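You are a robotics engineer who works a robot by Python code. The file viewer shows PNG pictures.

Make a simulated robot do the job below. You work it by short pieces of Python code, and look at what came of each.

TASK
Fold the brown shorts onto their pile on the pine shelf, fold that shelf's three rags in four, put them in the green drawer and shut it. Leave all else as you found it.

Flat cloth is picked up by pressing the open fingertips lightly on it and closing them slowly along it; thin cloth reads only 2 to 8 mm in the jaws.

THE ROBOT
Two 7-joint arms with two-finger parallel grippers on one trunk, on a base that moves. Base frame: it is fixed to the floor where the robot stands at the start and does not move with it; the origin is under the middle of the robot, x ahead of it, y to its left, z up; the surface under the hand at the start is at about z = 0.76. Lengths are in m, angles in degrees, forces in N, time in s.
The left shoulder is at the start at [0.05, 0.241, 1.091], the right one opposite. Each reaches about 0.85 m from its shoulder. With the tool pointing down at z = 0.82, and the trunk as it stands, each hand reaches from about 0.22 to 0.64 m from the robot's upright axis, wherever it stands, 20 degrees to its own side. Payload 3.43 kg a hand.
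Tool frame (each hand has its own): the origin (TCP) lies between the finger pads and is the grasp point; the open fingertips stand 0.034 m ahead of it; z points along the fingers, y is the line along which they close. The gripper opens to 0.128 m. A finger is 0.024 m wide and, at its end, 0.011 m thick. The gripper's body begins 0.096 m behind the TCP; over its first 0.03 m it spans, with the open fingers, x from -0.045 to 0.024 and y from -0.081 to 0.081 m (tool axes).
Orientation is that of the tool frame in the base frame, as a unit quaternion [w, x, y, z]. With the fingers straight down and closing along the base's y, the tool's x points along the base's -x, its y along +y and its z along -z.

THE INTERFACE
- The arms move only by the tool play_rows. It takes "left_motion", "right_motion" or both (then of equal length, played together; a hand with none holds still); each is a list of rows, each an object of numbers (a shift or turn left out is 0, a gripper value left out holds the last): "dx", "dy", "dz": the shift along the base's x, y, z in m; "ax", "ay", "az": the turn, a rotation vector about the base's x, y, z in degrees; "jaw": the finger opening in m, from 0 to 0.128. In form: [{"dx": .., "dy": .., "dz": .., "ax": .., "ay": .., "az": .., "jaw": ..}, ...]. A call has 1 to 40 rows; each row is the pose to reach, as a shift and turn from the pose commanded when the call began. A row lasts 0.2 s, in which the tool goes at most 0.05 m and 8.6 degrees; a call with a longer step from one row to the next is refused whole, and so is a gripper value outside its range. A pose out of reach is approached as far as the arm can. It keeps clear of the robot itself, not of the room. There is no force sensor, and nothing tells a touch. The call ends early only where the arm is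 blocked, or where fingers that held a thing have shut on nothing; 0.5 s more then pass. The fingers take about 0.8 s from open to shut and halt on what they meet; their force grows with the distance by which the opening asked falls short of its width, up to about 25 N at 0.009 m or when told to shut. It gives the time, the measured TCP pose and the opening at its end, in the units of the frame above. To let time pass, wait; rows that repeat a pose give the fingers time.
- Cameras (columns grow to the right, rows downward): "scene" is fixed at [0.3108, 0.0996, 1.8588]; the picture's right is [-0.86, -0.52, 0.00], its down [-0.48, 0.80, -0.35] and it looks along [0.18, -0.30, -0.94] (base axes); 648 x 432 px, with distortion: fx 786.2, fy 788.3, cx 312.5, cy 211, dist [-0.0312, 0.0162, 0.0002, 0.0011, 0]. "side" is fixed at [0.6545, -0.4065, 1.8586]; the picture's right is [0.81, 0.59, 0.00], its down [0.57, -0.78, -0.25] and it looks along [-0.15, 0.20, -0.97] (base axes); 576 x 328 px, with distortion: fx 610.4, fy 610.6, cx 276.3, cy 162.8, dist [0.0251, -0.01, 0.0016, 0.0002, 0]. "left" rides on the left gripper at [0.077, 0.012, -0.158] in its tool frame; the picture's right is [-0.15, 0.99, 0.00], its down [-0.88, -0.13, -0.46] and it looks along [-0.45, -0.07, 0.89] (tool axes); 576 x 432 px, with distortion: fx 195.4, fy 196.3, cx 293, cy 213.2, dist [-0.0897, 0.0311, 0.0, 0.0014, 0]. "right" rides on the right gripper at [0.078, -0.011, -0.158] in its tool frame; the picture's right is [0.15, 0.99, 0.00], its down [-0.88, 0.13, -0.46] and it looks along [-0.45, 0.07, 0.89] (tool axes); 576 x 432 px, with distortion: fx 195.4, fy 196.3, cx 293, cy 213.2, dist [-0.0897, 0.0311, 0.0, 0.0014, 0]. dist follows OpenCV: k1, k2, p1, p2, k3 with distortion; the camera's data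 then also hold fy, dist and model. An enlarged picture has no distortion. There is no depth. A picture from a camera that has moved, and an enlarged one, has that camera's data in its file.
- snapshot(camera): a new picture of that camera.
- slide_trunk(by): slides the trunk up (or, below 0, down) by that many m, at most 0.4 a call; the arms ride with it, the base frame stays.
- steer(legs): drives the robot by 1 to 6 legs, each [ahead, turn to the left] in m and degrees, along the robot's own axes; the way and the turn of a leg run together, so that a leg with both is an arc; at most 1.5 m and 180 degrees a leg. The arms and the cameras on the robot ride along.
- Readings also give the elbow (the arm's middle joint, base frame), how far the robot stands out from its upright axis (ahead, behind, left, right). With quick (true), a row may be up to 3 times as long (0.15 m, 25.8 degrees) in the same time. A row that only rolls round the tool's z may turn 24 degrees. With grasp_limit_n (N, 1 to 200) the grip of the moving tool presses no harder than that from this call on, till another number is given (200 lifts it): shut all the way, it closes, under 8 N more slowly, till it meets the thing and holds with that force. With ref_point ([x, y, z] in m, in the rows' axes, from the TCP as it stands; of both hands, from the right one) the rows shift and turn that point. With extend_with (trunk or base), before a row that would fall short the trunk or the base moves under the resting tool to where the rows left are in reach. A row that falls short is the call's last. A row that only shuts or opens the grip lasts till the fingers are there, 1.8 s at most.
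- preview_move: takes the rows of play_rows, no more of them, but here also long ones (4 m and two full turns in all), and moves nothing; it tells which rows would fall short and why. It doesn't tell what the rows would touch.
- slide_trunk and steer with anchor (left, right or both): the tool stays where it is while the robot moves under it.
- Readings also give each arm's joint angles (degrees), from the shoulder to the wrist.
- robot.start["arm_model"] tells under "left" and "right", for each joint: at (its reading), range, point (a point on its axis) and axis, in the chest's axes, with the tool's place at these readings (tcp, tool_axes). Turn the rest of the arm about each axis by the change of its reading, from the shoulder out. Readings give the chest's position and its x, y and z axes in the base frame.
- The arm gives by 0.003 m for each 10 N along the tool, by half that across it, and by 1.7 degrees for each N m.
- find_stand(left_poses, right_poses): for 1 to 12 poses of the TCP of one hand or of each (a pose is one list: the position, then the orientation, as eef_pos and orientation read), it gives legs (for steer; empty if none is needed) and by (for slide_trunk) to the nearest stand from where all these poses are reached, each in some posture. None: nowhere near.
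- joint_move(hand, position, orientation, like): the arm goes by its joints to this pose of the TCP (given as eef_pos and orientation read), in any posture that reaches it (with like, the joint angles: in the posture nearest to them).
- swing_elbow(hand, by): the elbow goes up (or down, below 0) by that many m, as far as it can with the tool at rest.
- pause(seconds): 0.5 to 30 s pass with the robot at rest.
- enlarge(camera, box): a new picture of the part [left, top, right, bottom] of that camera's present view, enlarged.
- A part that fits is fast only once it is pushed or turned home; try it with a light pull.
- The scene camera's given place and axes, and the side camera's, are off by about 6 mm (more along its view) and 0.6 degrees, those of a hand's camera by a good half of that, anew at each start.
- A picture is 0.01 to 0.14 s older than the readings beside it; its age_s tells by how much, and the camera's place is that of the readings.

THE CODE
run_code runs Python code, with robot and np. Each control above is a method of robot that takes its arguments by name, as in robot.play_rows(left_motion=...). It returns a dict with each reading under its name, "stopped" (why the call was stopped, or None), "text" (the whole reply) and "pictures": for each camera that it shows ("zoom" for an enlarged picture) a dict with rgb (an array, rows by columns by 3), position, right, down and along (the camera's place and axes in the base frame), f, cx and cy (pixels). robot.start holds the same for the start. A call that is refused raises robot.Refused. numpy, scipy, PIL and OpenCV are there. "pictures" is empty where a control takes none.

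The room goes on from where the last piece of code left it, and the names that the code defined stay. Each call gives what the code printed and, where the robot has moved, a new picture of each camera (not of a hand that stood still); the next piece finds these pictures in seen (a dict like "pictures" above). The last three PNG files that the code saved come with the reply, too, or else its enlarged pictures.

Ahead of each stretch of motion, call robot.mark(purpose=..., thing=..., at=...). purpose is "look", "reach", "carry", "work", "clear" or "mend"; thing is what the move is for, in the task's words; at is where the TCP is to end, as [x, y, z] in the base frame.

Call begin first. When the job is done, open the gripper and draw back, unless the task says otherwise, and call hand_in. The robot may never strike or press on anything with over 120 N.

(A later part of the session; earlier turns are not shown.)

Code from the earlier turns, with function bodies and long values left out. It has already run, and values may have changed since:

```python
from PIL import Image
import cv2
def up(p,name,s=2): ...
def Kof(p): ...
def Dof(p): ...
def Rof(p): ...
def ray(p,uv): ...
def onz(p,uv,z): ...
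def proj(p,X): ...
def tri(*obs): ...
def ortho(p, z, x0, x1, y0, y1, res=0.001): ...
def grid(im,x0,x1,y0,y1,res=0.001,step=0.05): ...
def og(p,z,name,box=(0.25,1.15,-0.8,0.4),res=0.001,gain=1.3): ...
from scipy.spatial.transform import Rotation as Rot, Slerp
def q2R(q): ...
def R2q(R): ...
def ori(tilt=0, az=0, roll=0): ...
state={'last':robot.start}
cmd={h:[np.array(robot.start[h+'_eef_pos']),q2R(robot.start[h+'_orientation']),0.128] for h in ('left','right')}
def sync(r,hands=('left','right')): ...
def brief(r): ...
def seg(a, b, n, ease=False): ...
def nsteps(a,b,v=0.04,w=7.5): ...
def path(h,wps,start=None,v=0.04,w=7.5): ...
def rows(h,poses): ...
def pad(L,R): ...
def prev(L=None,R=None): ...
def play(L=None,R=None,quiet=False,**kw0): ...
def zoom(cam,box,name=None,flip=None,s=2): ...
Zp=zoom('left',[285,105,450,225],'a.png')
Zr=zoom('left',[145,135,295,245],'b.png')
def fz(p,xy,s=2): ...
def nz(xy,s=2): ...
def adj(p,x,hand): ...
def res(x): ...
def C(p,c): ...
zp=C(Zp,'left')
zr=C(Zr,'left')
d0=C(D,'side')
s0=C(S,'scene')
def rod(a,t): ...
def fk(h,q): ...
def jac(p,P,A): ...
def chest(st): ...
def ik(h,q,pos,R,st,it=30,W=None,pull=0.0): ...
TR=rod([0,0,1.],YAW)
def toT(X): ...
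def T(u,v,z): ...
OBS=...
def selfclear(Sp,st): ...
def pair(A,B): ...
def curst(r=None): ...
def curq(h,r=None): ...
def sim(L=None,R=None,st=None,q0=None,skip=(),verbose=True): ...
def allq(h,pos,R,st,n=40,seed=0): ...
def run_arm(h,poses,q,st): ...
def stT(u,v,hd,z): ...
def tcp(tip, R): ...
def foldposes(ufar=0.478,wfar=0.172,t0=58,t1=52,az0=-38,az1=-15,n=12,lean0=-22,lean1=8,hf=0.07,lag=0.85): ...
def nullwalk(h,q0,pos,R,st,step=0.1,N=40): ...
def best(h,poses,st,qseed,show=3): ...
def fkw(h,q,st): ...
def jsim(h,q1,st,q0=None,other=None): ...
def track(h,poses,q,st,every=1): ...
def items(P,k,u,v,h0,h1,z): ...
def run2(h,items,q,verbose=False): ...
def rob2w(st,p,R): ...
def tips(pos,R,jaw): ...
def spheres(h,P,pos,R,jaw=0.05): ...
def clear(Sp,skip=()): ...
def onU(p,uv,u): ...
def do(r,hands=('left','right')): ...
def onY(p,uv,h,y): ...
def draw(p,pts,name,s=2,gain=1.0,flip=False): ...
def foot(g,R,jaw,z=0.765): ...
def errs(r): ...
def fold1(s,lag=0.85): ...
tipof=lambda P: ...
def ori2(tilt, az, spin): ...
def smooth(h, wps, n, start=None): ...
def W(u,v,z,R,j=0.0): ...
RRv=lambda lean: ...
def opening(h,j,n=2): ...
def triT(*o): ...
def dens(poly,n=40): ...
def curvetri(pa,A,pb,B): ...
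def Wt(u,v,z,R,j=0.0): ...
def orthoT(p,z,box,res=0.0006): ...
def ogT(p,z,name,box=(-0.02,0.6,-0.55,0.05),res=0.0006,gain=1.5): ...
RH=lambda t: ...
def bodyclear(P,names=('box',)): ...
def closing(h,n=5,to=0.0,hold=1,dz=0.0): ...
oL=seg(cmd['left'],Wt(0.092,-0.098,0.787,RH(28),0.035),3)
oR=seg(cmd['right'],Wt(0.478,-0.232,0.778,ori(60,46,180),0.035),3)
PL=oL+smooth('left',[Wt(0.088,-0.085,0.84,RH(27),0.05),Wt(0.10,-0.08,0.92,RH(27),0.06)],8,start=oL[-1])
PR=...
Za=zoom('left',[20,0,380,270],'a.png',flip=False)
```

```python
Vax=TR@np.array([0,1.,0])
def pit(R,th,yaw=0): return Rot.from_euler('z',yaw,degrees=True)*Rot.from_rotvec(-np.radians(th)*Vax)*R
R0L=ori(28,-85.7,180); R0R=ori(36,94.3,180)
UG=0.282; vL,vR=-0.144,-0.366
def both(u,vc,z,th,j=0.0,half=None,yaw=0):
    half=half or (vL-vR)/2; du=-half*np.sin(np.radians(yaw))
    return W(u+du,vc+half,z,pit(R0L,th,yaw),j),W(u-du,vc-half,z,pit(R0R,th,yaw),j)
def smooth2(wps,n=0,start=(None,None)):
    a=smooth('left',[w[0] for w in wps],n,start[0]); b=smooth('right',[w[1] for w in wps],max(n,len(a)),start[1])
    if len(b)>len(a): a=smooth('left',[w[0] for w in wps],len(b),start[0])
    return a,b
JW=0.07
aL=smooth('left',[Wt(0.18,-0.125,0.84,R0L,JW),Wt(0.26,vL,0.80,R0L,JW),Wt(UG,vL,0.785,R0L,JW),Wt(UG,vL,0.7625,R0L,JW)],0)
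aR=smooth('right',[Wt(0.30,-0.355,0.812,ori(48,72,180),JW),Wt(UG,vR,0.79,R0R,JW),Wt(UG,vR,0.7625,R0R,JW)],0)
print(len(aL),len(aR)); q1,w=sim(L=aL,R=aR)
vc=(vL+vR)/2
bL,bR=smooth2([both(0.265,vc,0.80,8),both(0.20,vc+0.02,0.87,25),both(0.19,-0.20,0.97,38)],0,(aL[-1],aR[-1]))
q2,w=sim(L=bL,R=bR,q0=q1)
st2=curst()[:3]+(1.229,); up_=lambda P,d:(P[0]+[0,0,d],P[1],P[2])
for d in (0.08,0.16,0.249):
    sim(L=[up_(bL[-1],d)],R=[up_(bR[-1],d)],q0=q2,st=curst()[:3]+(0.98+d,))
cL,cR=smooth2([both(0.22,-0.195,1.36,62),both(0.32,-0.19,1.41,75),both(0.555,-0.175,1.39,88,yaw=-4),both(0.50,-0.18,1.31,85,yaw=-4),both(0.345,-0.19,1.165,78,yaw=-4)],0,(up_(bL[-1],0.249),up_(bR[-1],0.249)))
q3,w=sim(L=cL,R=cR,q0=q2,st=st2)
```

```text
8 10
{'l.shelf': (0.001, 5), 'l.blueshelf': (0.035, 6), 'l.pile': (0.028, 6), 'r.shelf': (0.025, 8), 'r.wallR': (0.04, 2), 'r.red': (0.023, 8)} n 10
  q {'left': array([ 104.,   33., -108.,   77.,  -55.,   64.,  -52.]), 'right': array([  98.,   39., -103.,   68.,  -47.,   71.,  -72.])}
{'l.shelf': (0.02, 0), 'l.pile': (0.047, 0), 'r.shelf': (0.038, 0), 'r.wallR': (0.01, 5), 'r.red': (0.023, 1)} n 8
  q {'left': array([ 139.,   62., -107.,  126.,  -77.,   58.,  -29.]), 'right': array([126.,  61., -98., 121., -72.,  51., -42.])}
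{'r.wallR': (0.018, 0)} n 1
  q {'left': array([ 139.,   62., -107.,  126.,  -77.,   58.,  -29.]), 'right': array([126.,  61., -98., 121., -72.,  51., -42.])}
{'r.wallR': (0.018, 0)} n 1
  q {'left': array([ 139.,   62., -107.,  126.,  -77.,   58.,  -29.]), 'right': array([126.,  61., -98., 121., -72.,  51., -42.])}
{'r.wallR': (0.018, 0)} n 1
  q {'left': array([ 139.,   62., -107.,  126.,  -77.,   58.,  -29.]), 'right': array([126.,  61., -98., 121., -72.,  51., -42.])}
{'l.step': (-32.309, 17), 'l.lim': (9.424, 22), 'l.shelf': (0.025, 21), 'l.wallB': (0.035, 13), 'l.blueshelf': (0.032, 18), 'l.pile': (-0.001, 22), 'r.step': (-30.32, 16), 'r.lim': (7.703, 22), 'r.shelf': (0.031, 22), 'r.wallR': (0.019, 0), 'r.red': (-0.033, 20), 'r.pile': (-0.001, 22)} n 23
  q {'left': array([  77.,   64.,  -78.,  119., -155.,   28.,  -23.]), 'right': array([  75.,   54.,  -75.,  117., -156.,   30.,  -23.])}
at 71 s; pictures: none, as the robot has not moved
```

```python
R0L=ori(36,-85.7,180); R0R=ori(37,94.3,180)
OBS['pile']=([0.31,-0.325,1.11],[0.57,-0.03,1.146])
aL=smooth('left',[Wt(0.16,-0.15,0.83,ori(32,-85.7,180),JW),Wt(0.24,vL,0.795,R0L,JW),Wt(UG,vL,0.783,R0L,JW)],9)
aR=smooth('right',[Wt(0.30,-0.355,0.805,ori(48,72,180),JW),Wt(UG,vR,0.785,R0R,JW)],9)
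dL=seg(aL[-1],Wt(UG,vL,0.7625,R0L,JW),3); dR=seg(aR[-1],Wt(UG,vR,0.7625,R0R,JW),3)
q1,w=sim(L=aL+dL,R=aR+dR); print([bodyclear(p)['box'] for p in aL+dL])
bL,bR=smooth2([both(0.265,vc+0.005,0.795,8),both(0.205,vc+0.04,0.87,22),both(0.20,-0.19,0.96,32)],0,(dL[-1],dR[-1]))
cL,cR=smooth2([both(0.225,-0.185,1.36,55),both(0.32,-0.18,1.41,70),both(0.555,-0.175,1.39,84,yaw=-4),both(0.50,-0.18,1.31,72,yaw=-4),both(0.345,-0.19,1.172,55,yaw=-4)],0,(up_(bL[-1],0.249),up_(bR[-1],0.249)))
for q in nullwalk('right',q1['right'],*dR[-1][:2],curst(),step=0.2):
    ez=fkw('right',q,curst())[2][3][2]
    if ez<0.95: continue
    a=run2('right',[(p,curst()) for p in dR[-1:]+bR],q); b=run2('right',[(p,st2) for p in cR[:-8]],a[3]); print(round(ez,3),np.round(a[0],3),a[1],np.round(b[0],3),b[1])
print(fkw('right',q1['right'],curst())[2][3])
q2,w=sim(L=bL,R=bR,q0=q1)
track('right',cR,q2['right'],st2,every=2); track('left',cL,q2['left'],st2,every=2);
```

```text
{'l.shelf': (0.03, 7), 'l.box': (0.022, 11), 'l.blueshelf': (0.032, 8), 'r.shelf': (0.033, 8), 'r.wallR': (0.04, 2), 'r.red': (0.03, 8)} n 12
  q {'left': array([ 100.,   37., -105.,   79.,  -50.,   60.,  -58.]), 'right': array([  97.,   40., -102.,   68.,  -47.,   71.,  -73.])}
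[0.106, 0.09, 0.082, 0.076, 0.07, 0.055, 0.043, 0.035, 0.033, 0.033, 0.033, 0.033]
0.958 0.024 ('red', 2) 0.036 ('wallR', 0)
0.975 0.023 ('wallR', 5) 0.032 ('wallR', 0)
0.992 0.022 ('wallR', 5) 0.031 ('wallR', 0)
1.009 0.024 ('red', 2) 0.032 ('wallR', 0)
1.025 0.024 ('red', 2) 0.035 ('wallR', 0)
1.041 0.024 ('red', 2) 0.042 ('wallR', 0)
1.056 0.024 ('red', 2) 0.052 ('wallB', 13)
1.071 0.024 ('red', 2) 0.052 ('wallB', 13)
1.085 0.024 ('red', 2) 0.03 ('lim', 2)
[ 0.3998 -0.4958  1.0087]
{'l.shelf': (0.041, 0), 'l.box': (0.031, 1), 'r.shelf': (0.043, 0), 'r.wallR': (0.024, 4), 'r.red': (0.024, 1)} n 7
  q {'left': array([ 130.,   67., -102.,  119.,  -67.,   57.,  -44.]), 'right': array([123.,  57., -99., 115., -66.,  53., -45.])}
0 el [-0.1  -0.7   1.34] wr [ 0.07 -0.46  1.43] [127.  56. -96. 114. -66.  54. -45.] {'wallR': 0.032} 0.0
2 el [-0.1  -0.69  1.36] wr [ 0.05 -0.46  1.47] [132.  55. -93. 111. -69.  53. -46.] {'wallR': 0.037} 0.0
4 el [-0.1  -0.68  1.37] wr [ 0.06 -0.46  1.49] [133.  53. -92. 107. -75.  49. -49.] {'wallR': 0.044} 0.0
6 el [-0.07 -0.66  1.37] wr [ 0.11 -0.45  1.49] [128.  47. -92.  96. -81.  40. -58.] {} 0.0
8 el [-0.03 -0.63  1.36] wr [ 0.19 -0.45  1.47] [121.  38. -92.  81. -80.  33. -68.] {} 0.0001
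10 el [ 0.02 -0.57  1.34] wr [ 0.27 -0.44  1.45] [112.  26. -86.  58. -73.  31. -89.] {} 0.0
12 el [ 0.05 -0.52  1.31] wr [ 0.32 -0.43  1.42] [ 105.   15.  -78.   38.  -68.   30. -110.] {'wallB': 0.054} 0.0002
14 el [ 0.04 -0.55  1.31] wr [ 0.3  -0.44  1.4 ] [106.  22. -86.  51. -72.  27. -95.] {} 0.0
16 el [ 0.01 -0.6   1.32] wr [ 0.26 -0.44  1.36] [109.  32. -97.  72. -80.  24. -73.] {} 0.0
18 el [-0.01 -0.63  1.32] wr [ 0.22 -0.44  1.33] [ 113.   39. -105.   87.  -89.   23.  -56.] {'red': 0.033} 0.0
20 el [-0.04 -0.66  1.32] wr [ 0.17 -0.45  1.31] [ 115.   46. -109.  101.  -98.   24.  -42.] {'red': 0.009, 'pile': 0.035} 0.0
21 el [-0.05 -0.67  1.32] wr [ 0.15 -0.45  1.3 ] [ 115.   49. -110.  107. -102.   26.  -36.] {'shelf': 0.043, 'wallR': 0.054, 'red': -0.0, 'pile': 0.015} 0.0
0 el [-0.09  0.31  1.33] wr [0.07 0.08 1.43] [ 133.   66. -100.  118.  -67.   58.  -44.] {} 0.0
2 el [-0.1   0.31  1.34] wr [0.05 0.08 1.47] [138.  64. -96. 114. -69.  58. -46.] {} 0.0
4 el [-0.1   0.3   1.35] wr [0.06 0.09 1.49] [138.  63. -95. 111. -75.  54. -51.] {} 0.0
6 el [-0.07  0.29  1.35] wr [0.12 0.09 1.48] [132.  58. -96. 100. -79.  43. -61.] {} 0.0
8 el [-0.02  0.26  1.34] wr [0.2  0.1  1.47] [123.  50. -94.  83. -73.  36. -79.] {} 0.0
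10 el [0.03 0.2  1.32] wr [0.29 0.1  1.45] [ 111.   37.  -85.   57.  -61.   36. -105.] {} 0.0
12 el [0.07 0.13 1.31] wr [0.35 0.11 1.42] [ 105.   22.  -73.   28.  -52.   43. -132.] {'wallB': 0.04} 0.0
14 el [0.07 0.16 1.3 ] wr [0.34 0.11 1.4 ] [ 103.   28.  -77.   39.  -54.   40. -123.] {'wallB': 0.051} 0.0
16 el [0.03 0.22 1.29] wr [0.3  0.1  1.37] [ 104.   41.  -87.   65.  -61.   34. -103.] {} 0.0001
18 el [0.   0.25 1.29] wr [0.26 0.1  1.34] [106.  50. -95.  82. -67.  31. -89.] {} 0.0
20 el [-0.03  0.28  1.29] wr [0.21 0.09 1.31] [ 110.   57. -102.   97.  -74.   29.  -75.] {'blueshelf': 0.057, 'pile': 0.035} 0.0
21 el [-0.04  0.29  1.29] wr [0.19 0.09 1.3 ] [ 111.   60. -105.  103.  -78.   29.  -68.] {'shelf': 0.043, 'pile': 0.015} 0.0
at 71 s; pictures: none, as the robot has not moved
```

```python
dL=seg(aL[-1],Wt(UG,vL,0.7615,R0L,JW),3,True); dR=seg(aR[-1],Wt(UG,vR,0.7615,R0R,JW),3,True)
robot.mark(purpose='reach',thing='brown shorts',at=[float(a) for a in dL[-1][0]])
r=play(L=aL+dL,R=aR+dR); errs(r)
if not state['bad']:
    def closing(h,n=7,to=0.0,hold=2,dz=-0.0004):
        p,R,j=cmd[h]; return [(p+np.array([0,0,dz*(i+1)/(n+hold)]),R,j+(to-j)*min(1,(i+1)/n)) for i in range(n+hold)]
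    r=play(L=closing('left'),R=closing('right')); errs(r)
    Za=zoom('right',[130,20,460,270],'a.png',flip=False)
    Zb=zoom('left',[130,20,460,270],'b.png',flip=False)
```

```text
t 74.4 stopped None base [0.092, -0.0794, 1.5] chest [0.0881, -0.0802, 0.9815] out [0.64, 0.28, 0.48, 0.49]
  left [0.6405, 0.0347, 0.7978] z_t [ 0.04 -0.59 -0.81] gap 0.0696 elbow [0.384, 0.341, 1.021] q [99.9, 37.1, -105.1, 77.9, -49.7, 60.8, -58.1]
  right [0.6598, -0.2275, 0.7978] z_t [-0.05  0.6  -0.8 ] gap 0.0679 elbow [0.4, -0.496, 1.012] q [98.2, 39.5, -104.1, 67.8, -45.0, 70.9, -73.7]
left meas-cmd [-0.     -0.0008  0.0029] [-0.3  0.1 -0.2]
right meas-cmd [-0.0004 -0.0013  0.0031] [ 0.2  0.  -0. ]
t 79.4 stopped None base [0.092, -0.0794, 1.5] chest [0.0882, -0.0803, 0.9814] out [0.64, 0.28, 0.48, 0.49]
  left [0.64, 0.0341, 0.7981] z_t [ 0.04 -0.59 -0.8 ] gap 0.0088 elbow [0.383, 0.342, 1.021] q [99.9, 37.4, -104.9, 78.4, -50.0, 60.5, -57.8]
  right [0.6601, -0.2275, 0.7966] z_t [-0.04  0.6  -0.8 ] gap 0.0059 elbow [0.399, -0.497, 1.012] q [98.0, 39.7, -104.1, 68.2, -45.2, 70.4, -73.6]
left meas-cmd [-0.0005 -0.0014  0.0036] [-0.4 -0.  -0.1]
right meas-cmd [-0.0001 -0.0013  0.0023] [ 0.3 -0.2 -0.2]
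at 79 s; pictures: scene, right, left, side, a.png, b.png
```

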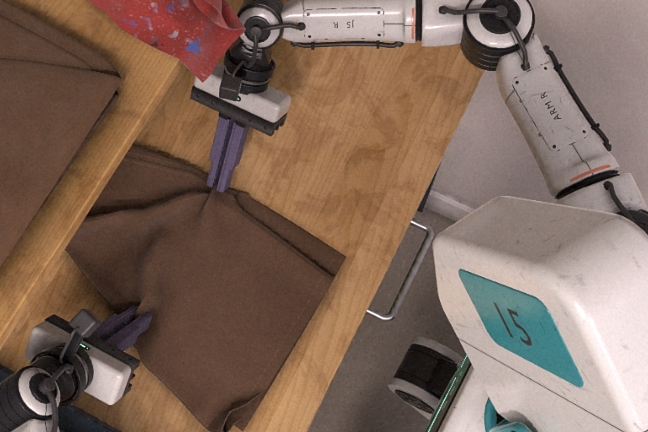

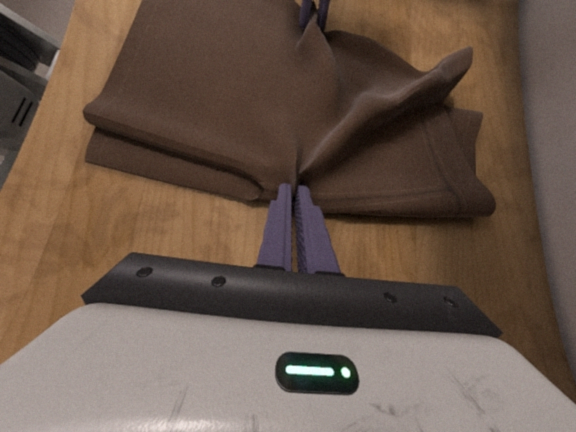

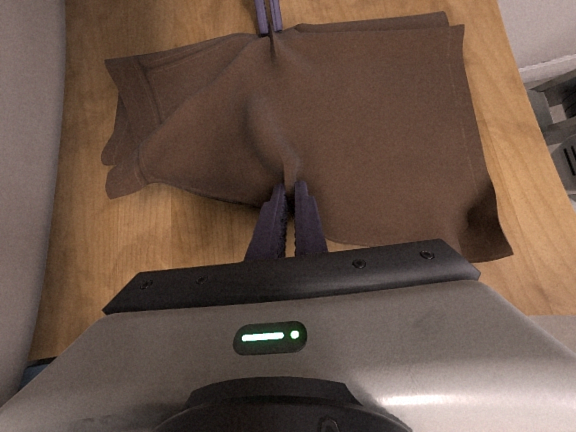

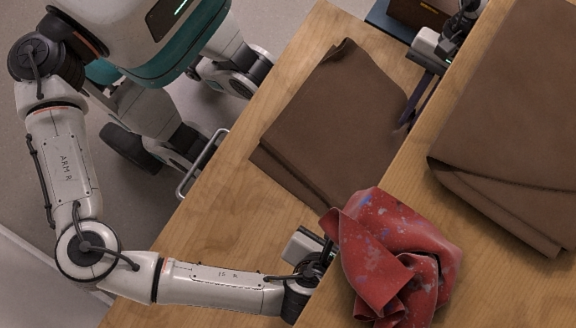

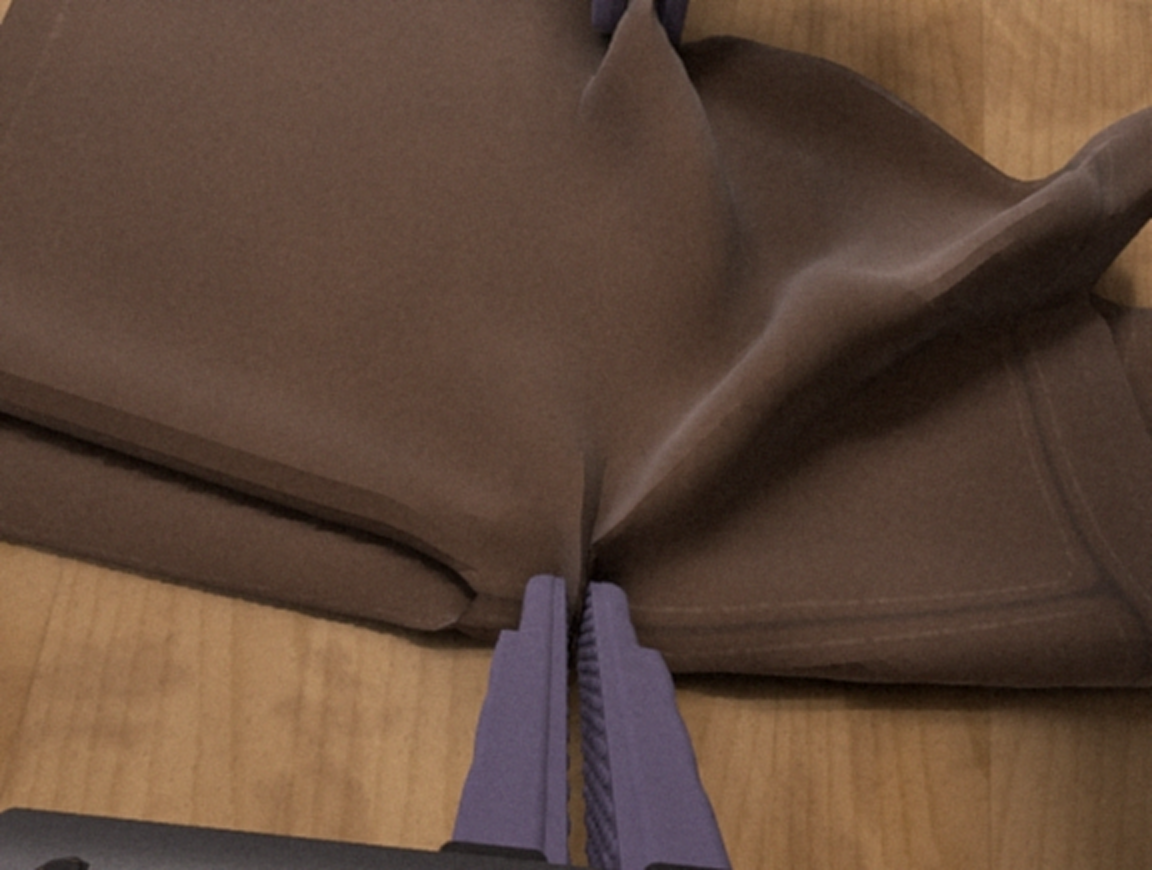

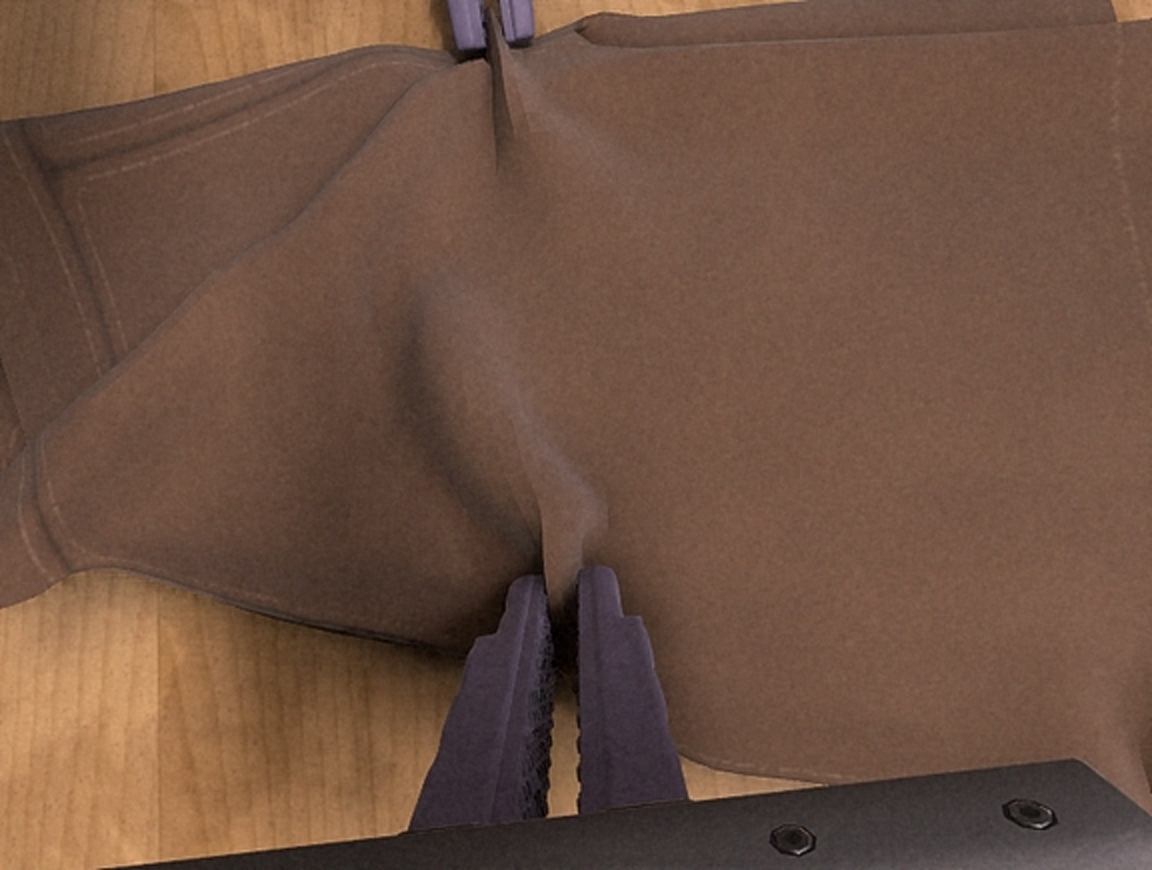

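```python
bL,bR=smooth2([both(0.27,vc+0.003,0.795,6),both(0.21,vc+0.035,0.87,22),both(0.20,-0.19,0.96,32)],11)
q2,w=sim(L=bL,R=bR)
robot.mark(purpose='carry',thing='brown shorts',at=[float(a) for a in both(0.345,-0.19,1.172,55,yaw=-4)[0][0]])
r=play(L=bL,R=bR); errs(r)
Za=zoom('right',[130,0,460,270],'a.png',flip=False)
Zb=zoom('left',[130,0,460,270],'b.png',flip=False)
```

```text
{'l.shelf': (0.033, 1), 'l.box': (0.032, 0), 'r.shelf': (0.035, 1), 'r.wallR': (0.024, 7), 'r.red': (0.019, 2)} n 11
  q {'left': array([ 129.,   67., -102.,  119.,  -67.,   57.,  -44.]), 'right': array([ 125.,   56., -100.,  115.,  -65.,   52.,  -45.])}
t 82.1 stopped None base [0.092, -0.0794, 1.5] chest [0.0891, -0.0803, 0.981] out [0.5, 0.28, 0.58, 0.55]
  left [0.5392, 0.0923, 0.983] z_t [ 0.47 -0.56 -0.69] gap 0.0073 elbow [0.236, 0.442, 1.069] q [130.4, 66.6, -103.4, 119.1, -66.4, 56.4, -44.0]
  right [0.5588, -0.1697, 0.9834] z_t [ 0.38  0.63 -0.68] gap 0.0053 elbow [0.308, -0.565, 1.082] q [123.9, 56.9, -98.8, 114.7, -65.9, 52.7, -44.7]
left meas-cmd [-0.0001 -0.0008 -0.0003] [-0.   0.  -0.2]
right meas-cmd [-0.0004 -0.0011  0.0004] [ 0.2  0.1 -0.2]
at 83 s; pictures: scene, right, left, side, a.png, b.png
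```

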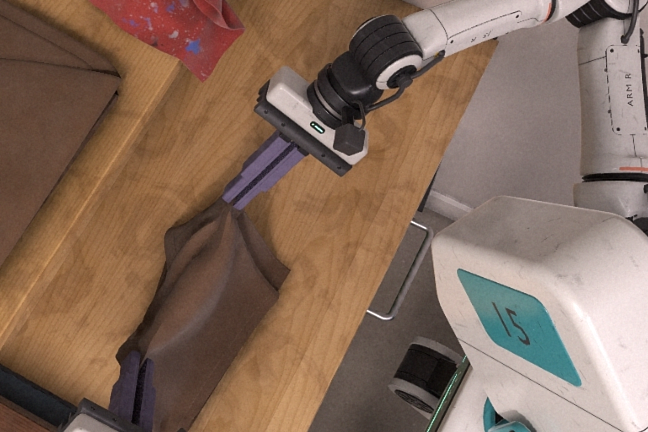

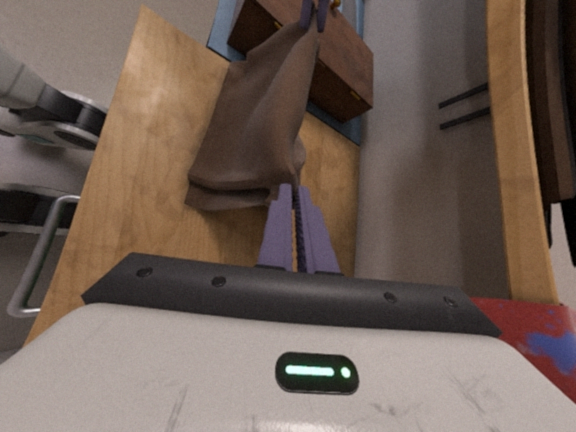

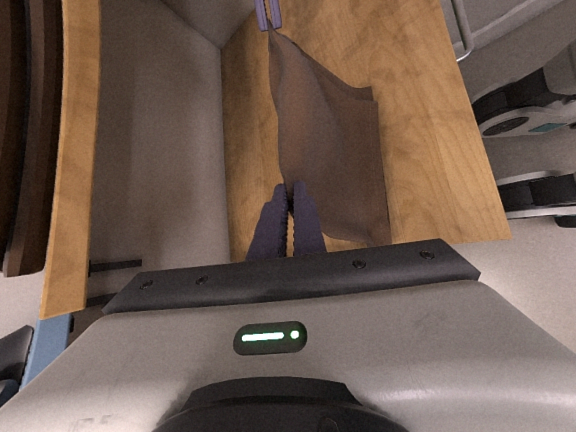

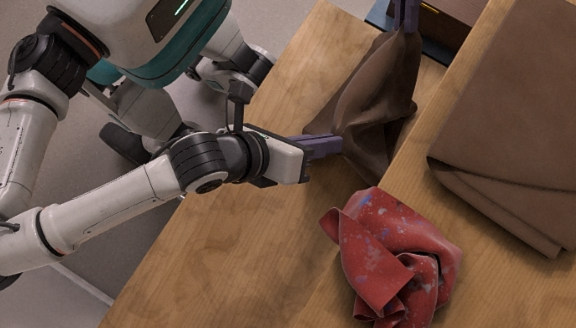

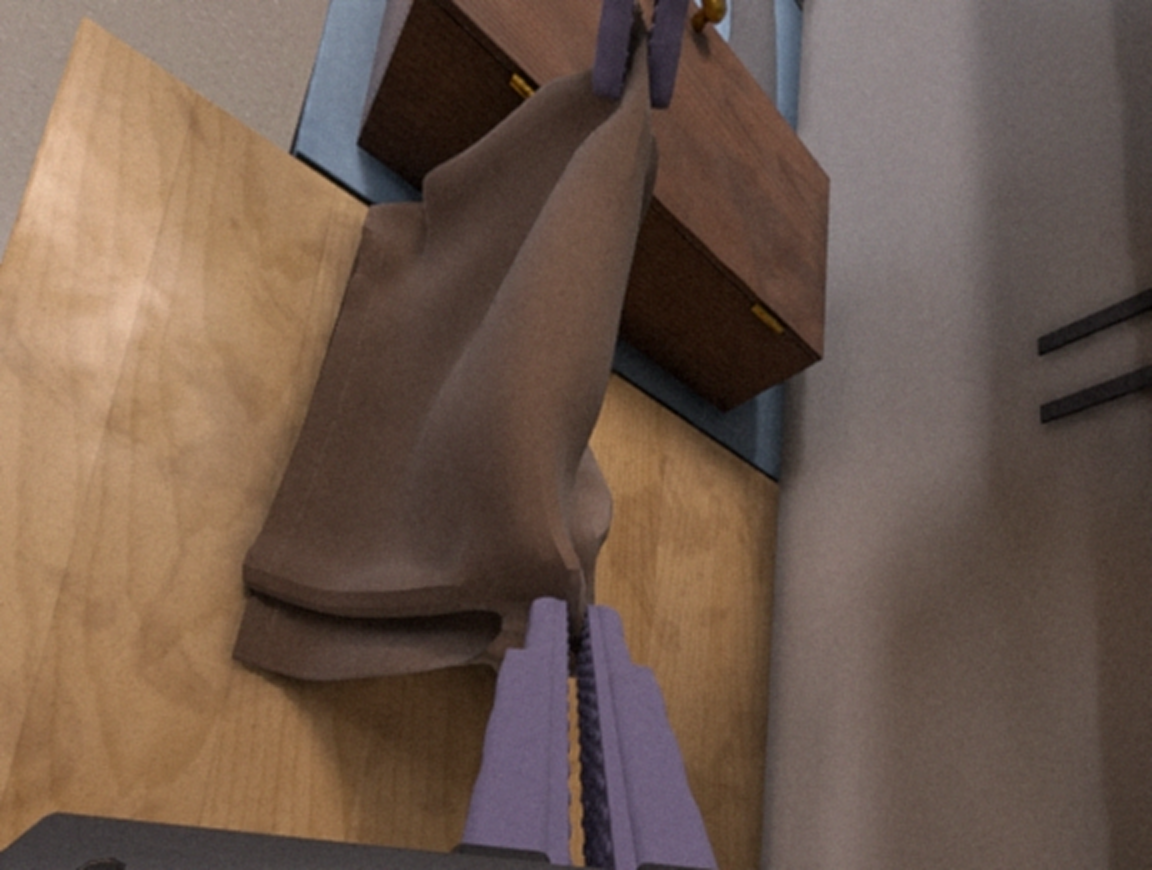

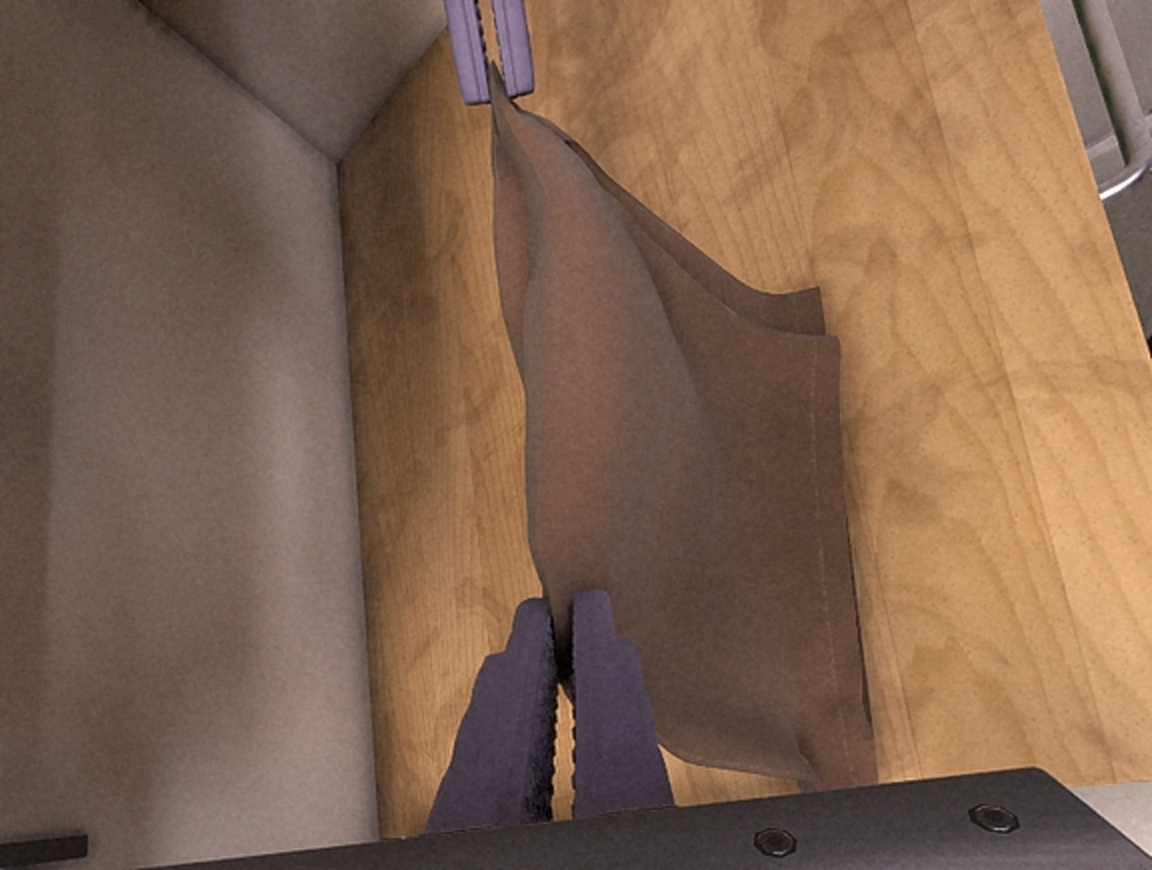

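```python
print(state['last']['trunk travel left (down, up)'])
r=do(robot.slide_trunk(by=0.245))
Zs_=zoom('side',[280,0,480,210],'a.png')
Zd=zoom('scene',[40,110,380,432],'b.png')
```

```text
[-0.152, 0.249]
t 85.9 stopped None base [0.092, -0.0794, 1.5] chest [0.0892, -0.0803, 1.2267] out [0.5, 0.28, 0.58, 0.56]
  left [0.5391, 0.0922, 1.2261] z_t [ 0.47 -0.56 -0.68] gap 0.0073 elbow [0.236, 0.442, 1.313] q [129.7, 66.8, -103.0, 119.4, -66.9, 56.3, -43.9]
  right [0.5591, -0.1695, 1.2268] z_t [ 0.38  0.63 -0.68] gap 0.0053 elbow [0.306, -0.565, 1.33] q [124.7, 56.9, -100.2, 114.9, -65.5, 51.9, -45.0]
at 87 s; pictures: scene, right, left, side, a.png, b.png
```

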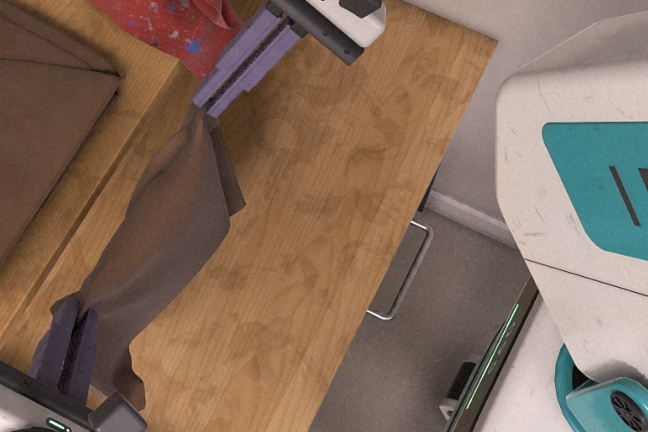

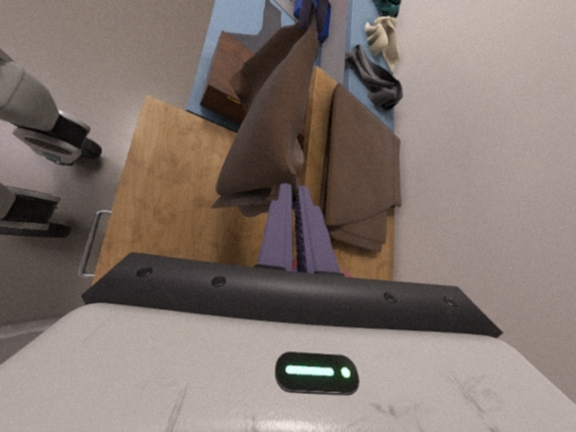

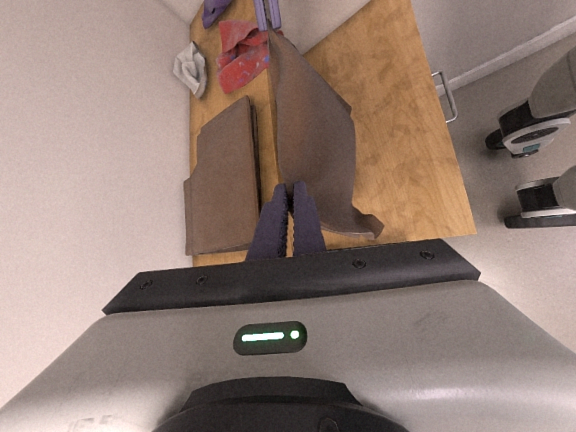

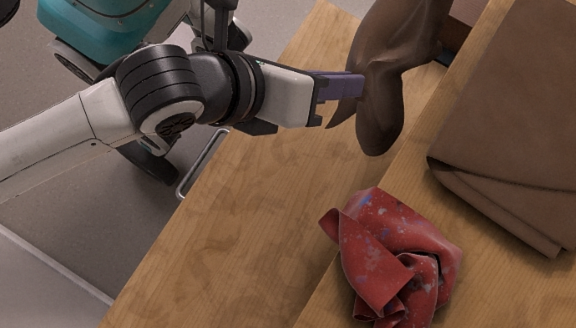

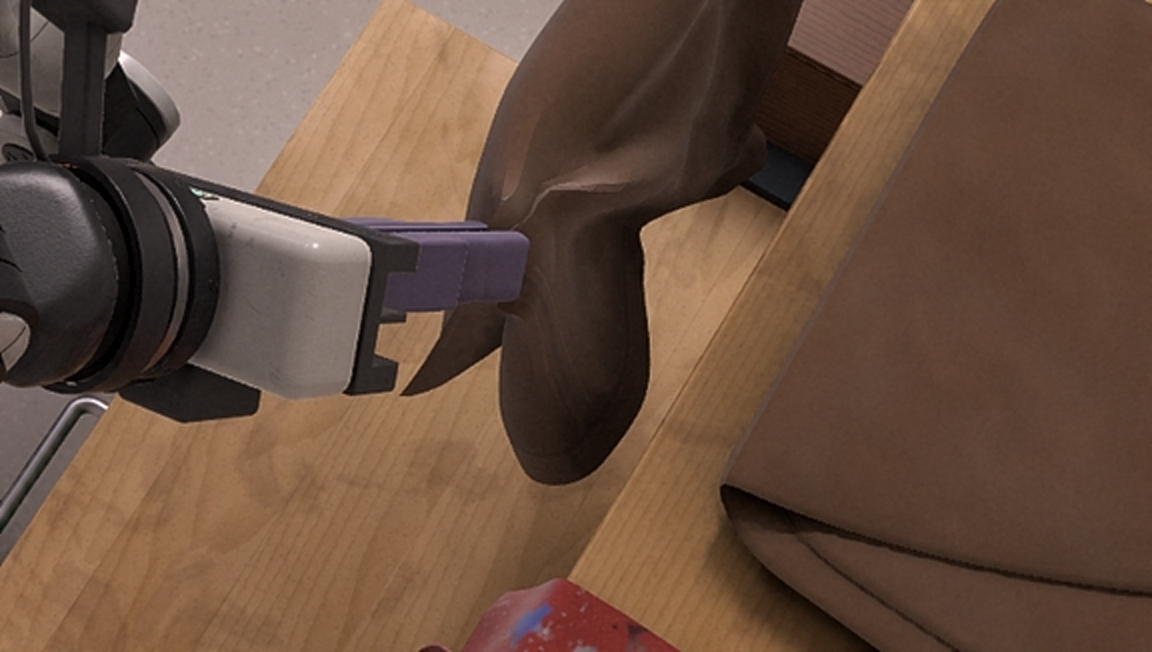

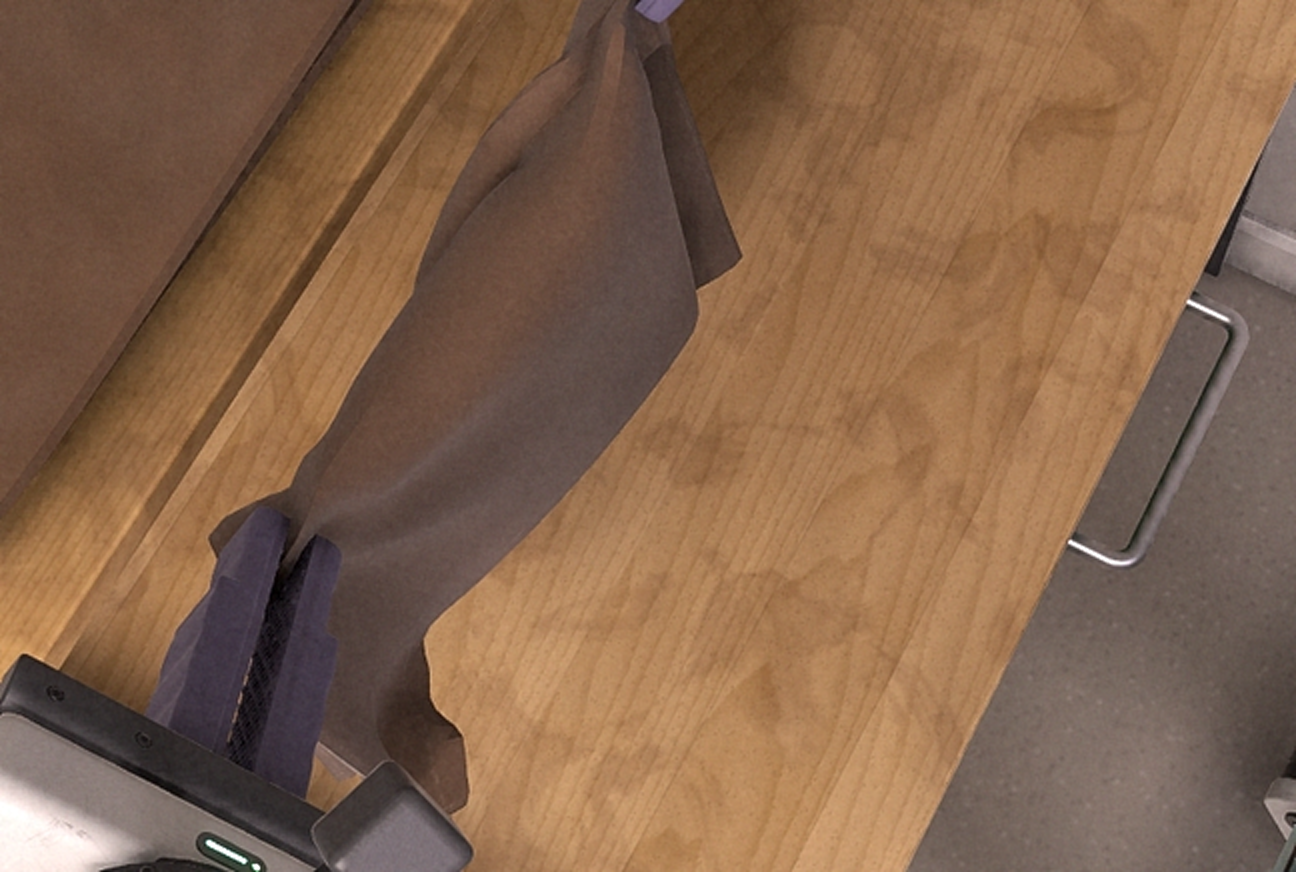

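```python
HF=0.115
cL,cR=smooth2([both(0.215,-0.188,1.33,50,half=0.114),both(0.27,-0.183,1.415,66,half=HF),both(0.42,-0.178,1.42,82,half=HF,yaw=-3)],0)
q3,w=sim(L=cL,R=cR)
robot.mark(purpose='carry',thing='brown shorts',at=[float(a) for a in both(0.345,-0.19,1.172,55,yaw=-4)[0][0]])
r=play(L=cL,R=cR); errs(r)
def up2(p,name,s=2,rot=0):
    im=np.rot90(p['rgb'],rot); Image.fromarray(cv2.resize(np.ascontiguousarray(im),None,fx=s,fy=s,interpolation=cv2.INTER_CUBIC)).save(name)
Za=zoom('right',[30,0,400,278],'a.png',flip=False)
Zb=zoom('left',[200,0,570,278],'b.png',flip=False)
```

```text
{'r.wallR': (0.029, 0)} n 11
  q {'left': array([118.,  50., -91.,  80., -69.,  30., -90.]), 'right': array([122.,  38., -96.,  83., -90.,  24., -63.])}
t 89.5 stopped None base [0.0919, -0.0794, 1.5] chest [0.0888, -0.0802, 1.2269] out [0.7, 0.28, 0.52, 0.48]
  left [0.7513, 0.1268, 1.4253] z_t [ 0.82 -0.56 -0.11] gap 0.0059 elbow [0.317, 0.39, 1.329] q [118.1, 49.7, -90.6, 80.5, -70.1, 29.8, -89.4]
  right [0.758, -0.1441, 1.4252] z_t [ 0.78  0.62 -0.11] gap 0.0042 elbow [0.369, -0.49, 1.36] q [121.8, 38.0, -96.5, 82.4, -89.6, 24.3, -62.9]
left meas-cmd [-0.0006  0.0003  0.0015] [0.  0.  0.4]
right meas-cmd [-0.0004  0.0001  0.0014] [ 0.1 -0.1 -0.1]
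at 90 s; pictures: scene, right, left, side, a.png, b.png
```

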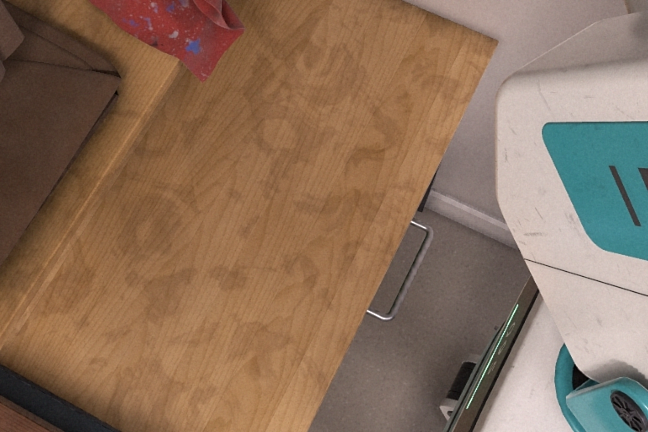

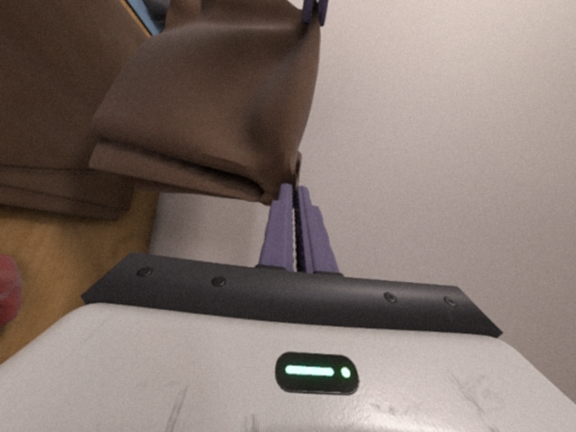

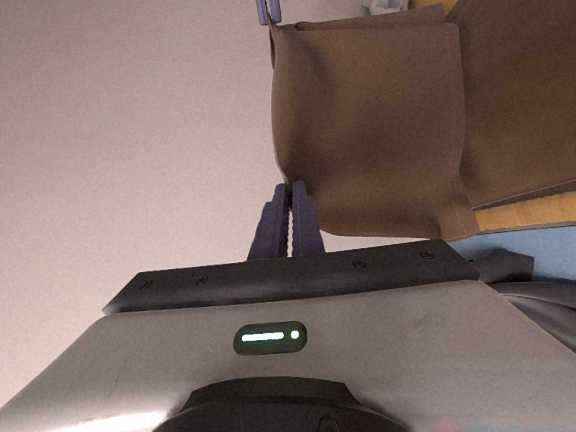

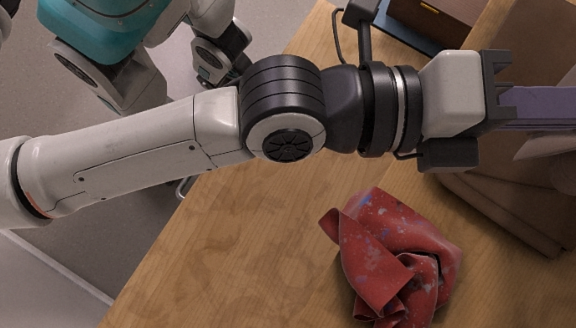

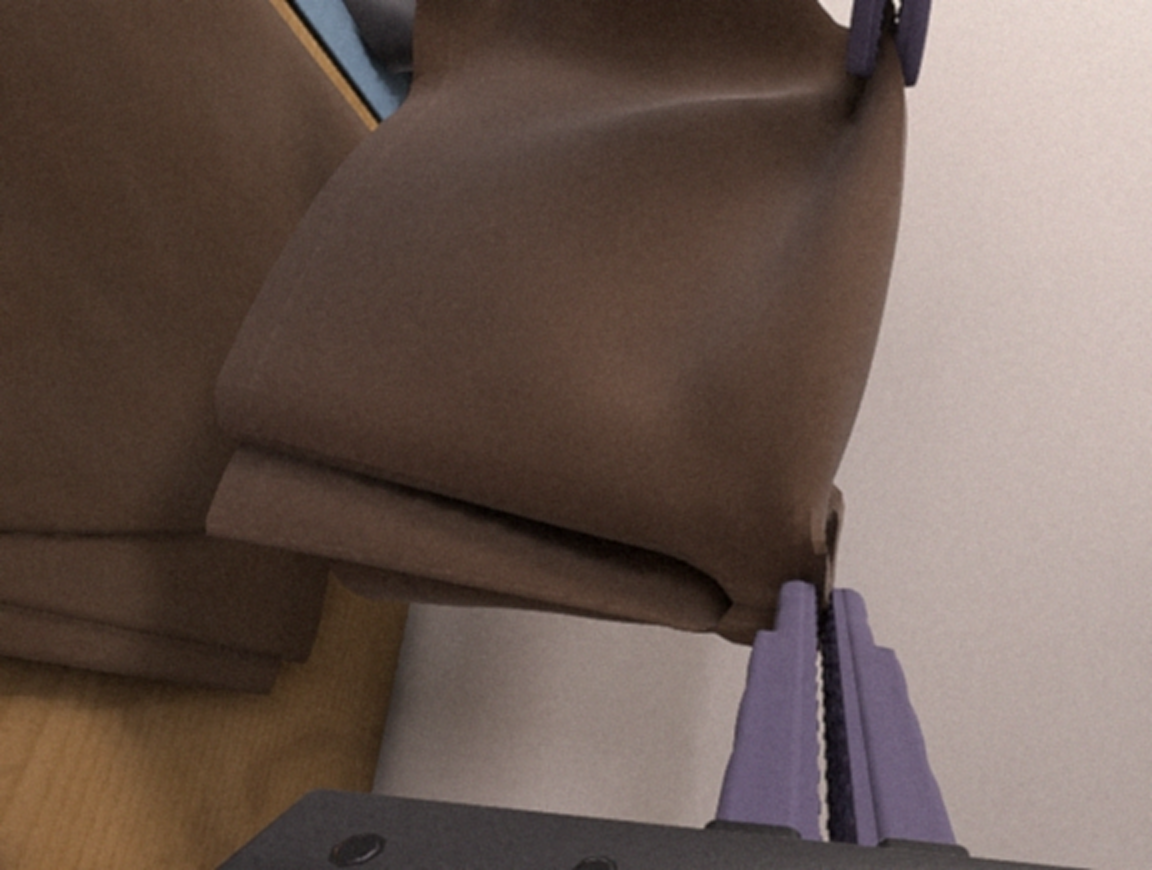

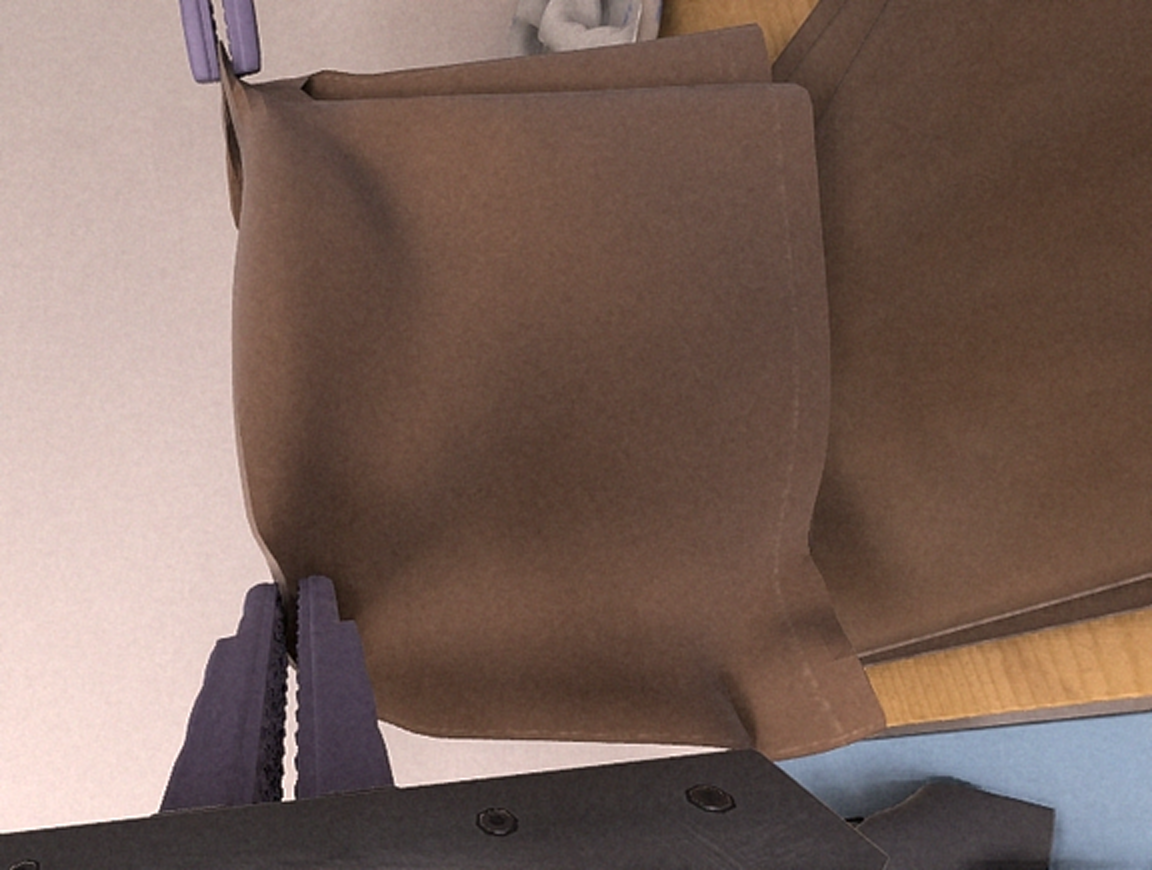

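```python
za=C(Za,'right');zb=C(Zb,'left')
print('low inner',triT((za,nz((207,530))),(zb,nz((757,24)))),'top inner',triT((za,nz((222,410))),(zb,nz((808,92)))))
print('crotch',triT((za,nz((730,605))),(zb,nz((303,90)))))
print(curvetri(zb,[(828,300),(828,450),(808,545)],za,[(220,400),(250,310),(320,200),(380,130),(415,75),(418,0)]))
print('tips',toT(tipof(cmd['left'])),toT(tipof(cmd['right'])))
Zs_=zoom('side',[420,60,576,280],'a.png');Zd=zoom('scene',[0,0,160,160],'b.png')
```

```text
low inner (array([ 0.3913, -0.2843,  1.2076]), array([0.0006, 0.0006])) top inner (array([ 0.3879, -0.2412,  1.2042]), array([0.0019, 0.0019]))
crotch (array([ 0.4109, -0.2894,  1.3908]), array([0.0016, 0.0016]))
[[ 0.3948 -0.1548  1.2148  0.0001]
 [ 0.4093 -0.1027  1.2173  0.0001]
 [ 0.4188 -0.0697  1.2267  0.0066]]
tips [ 0.426 -0.063  1.42 ] [ 0.414 -0.293  1.42 ]
at 94 s; pictures: a.png, b.png
```

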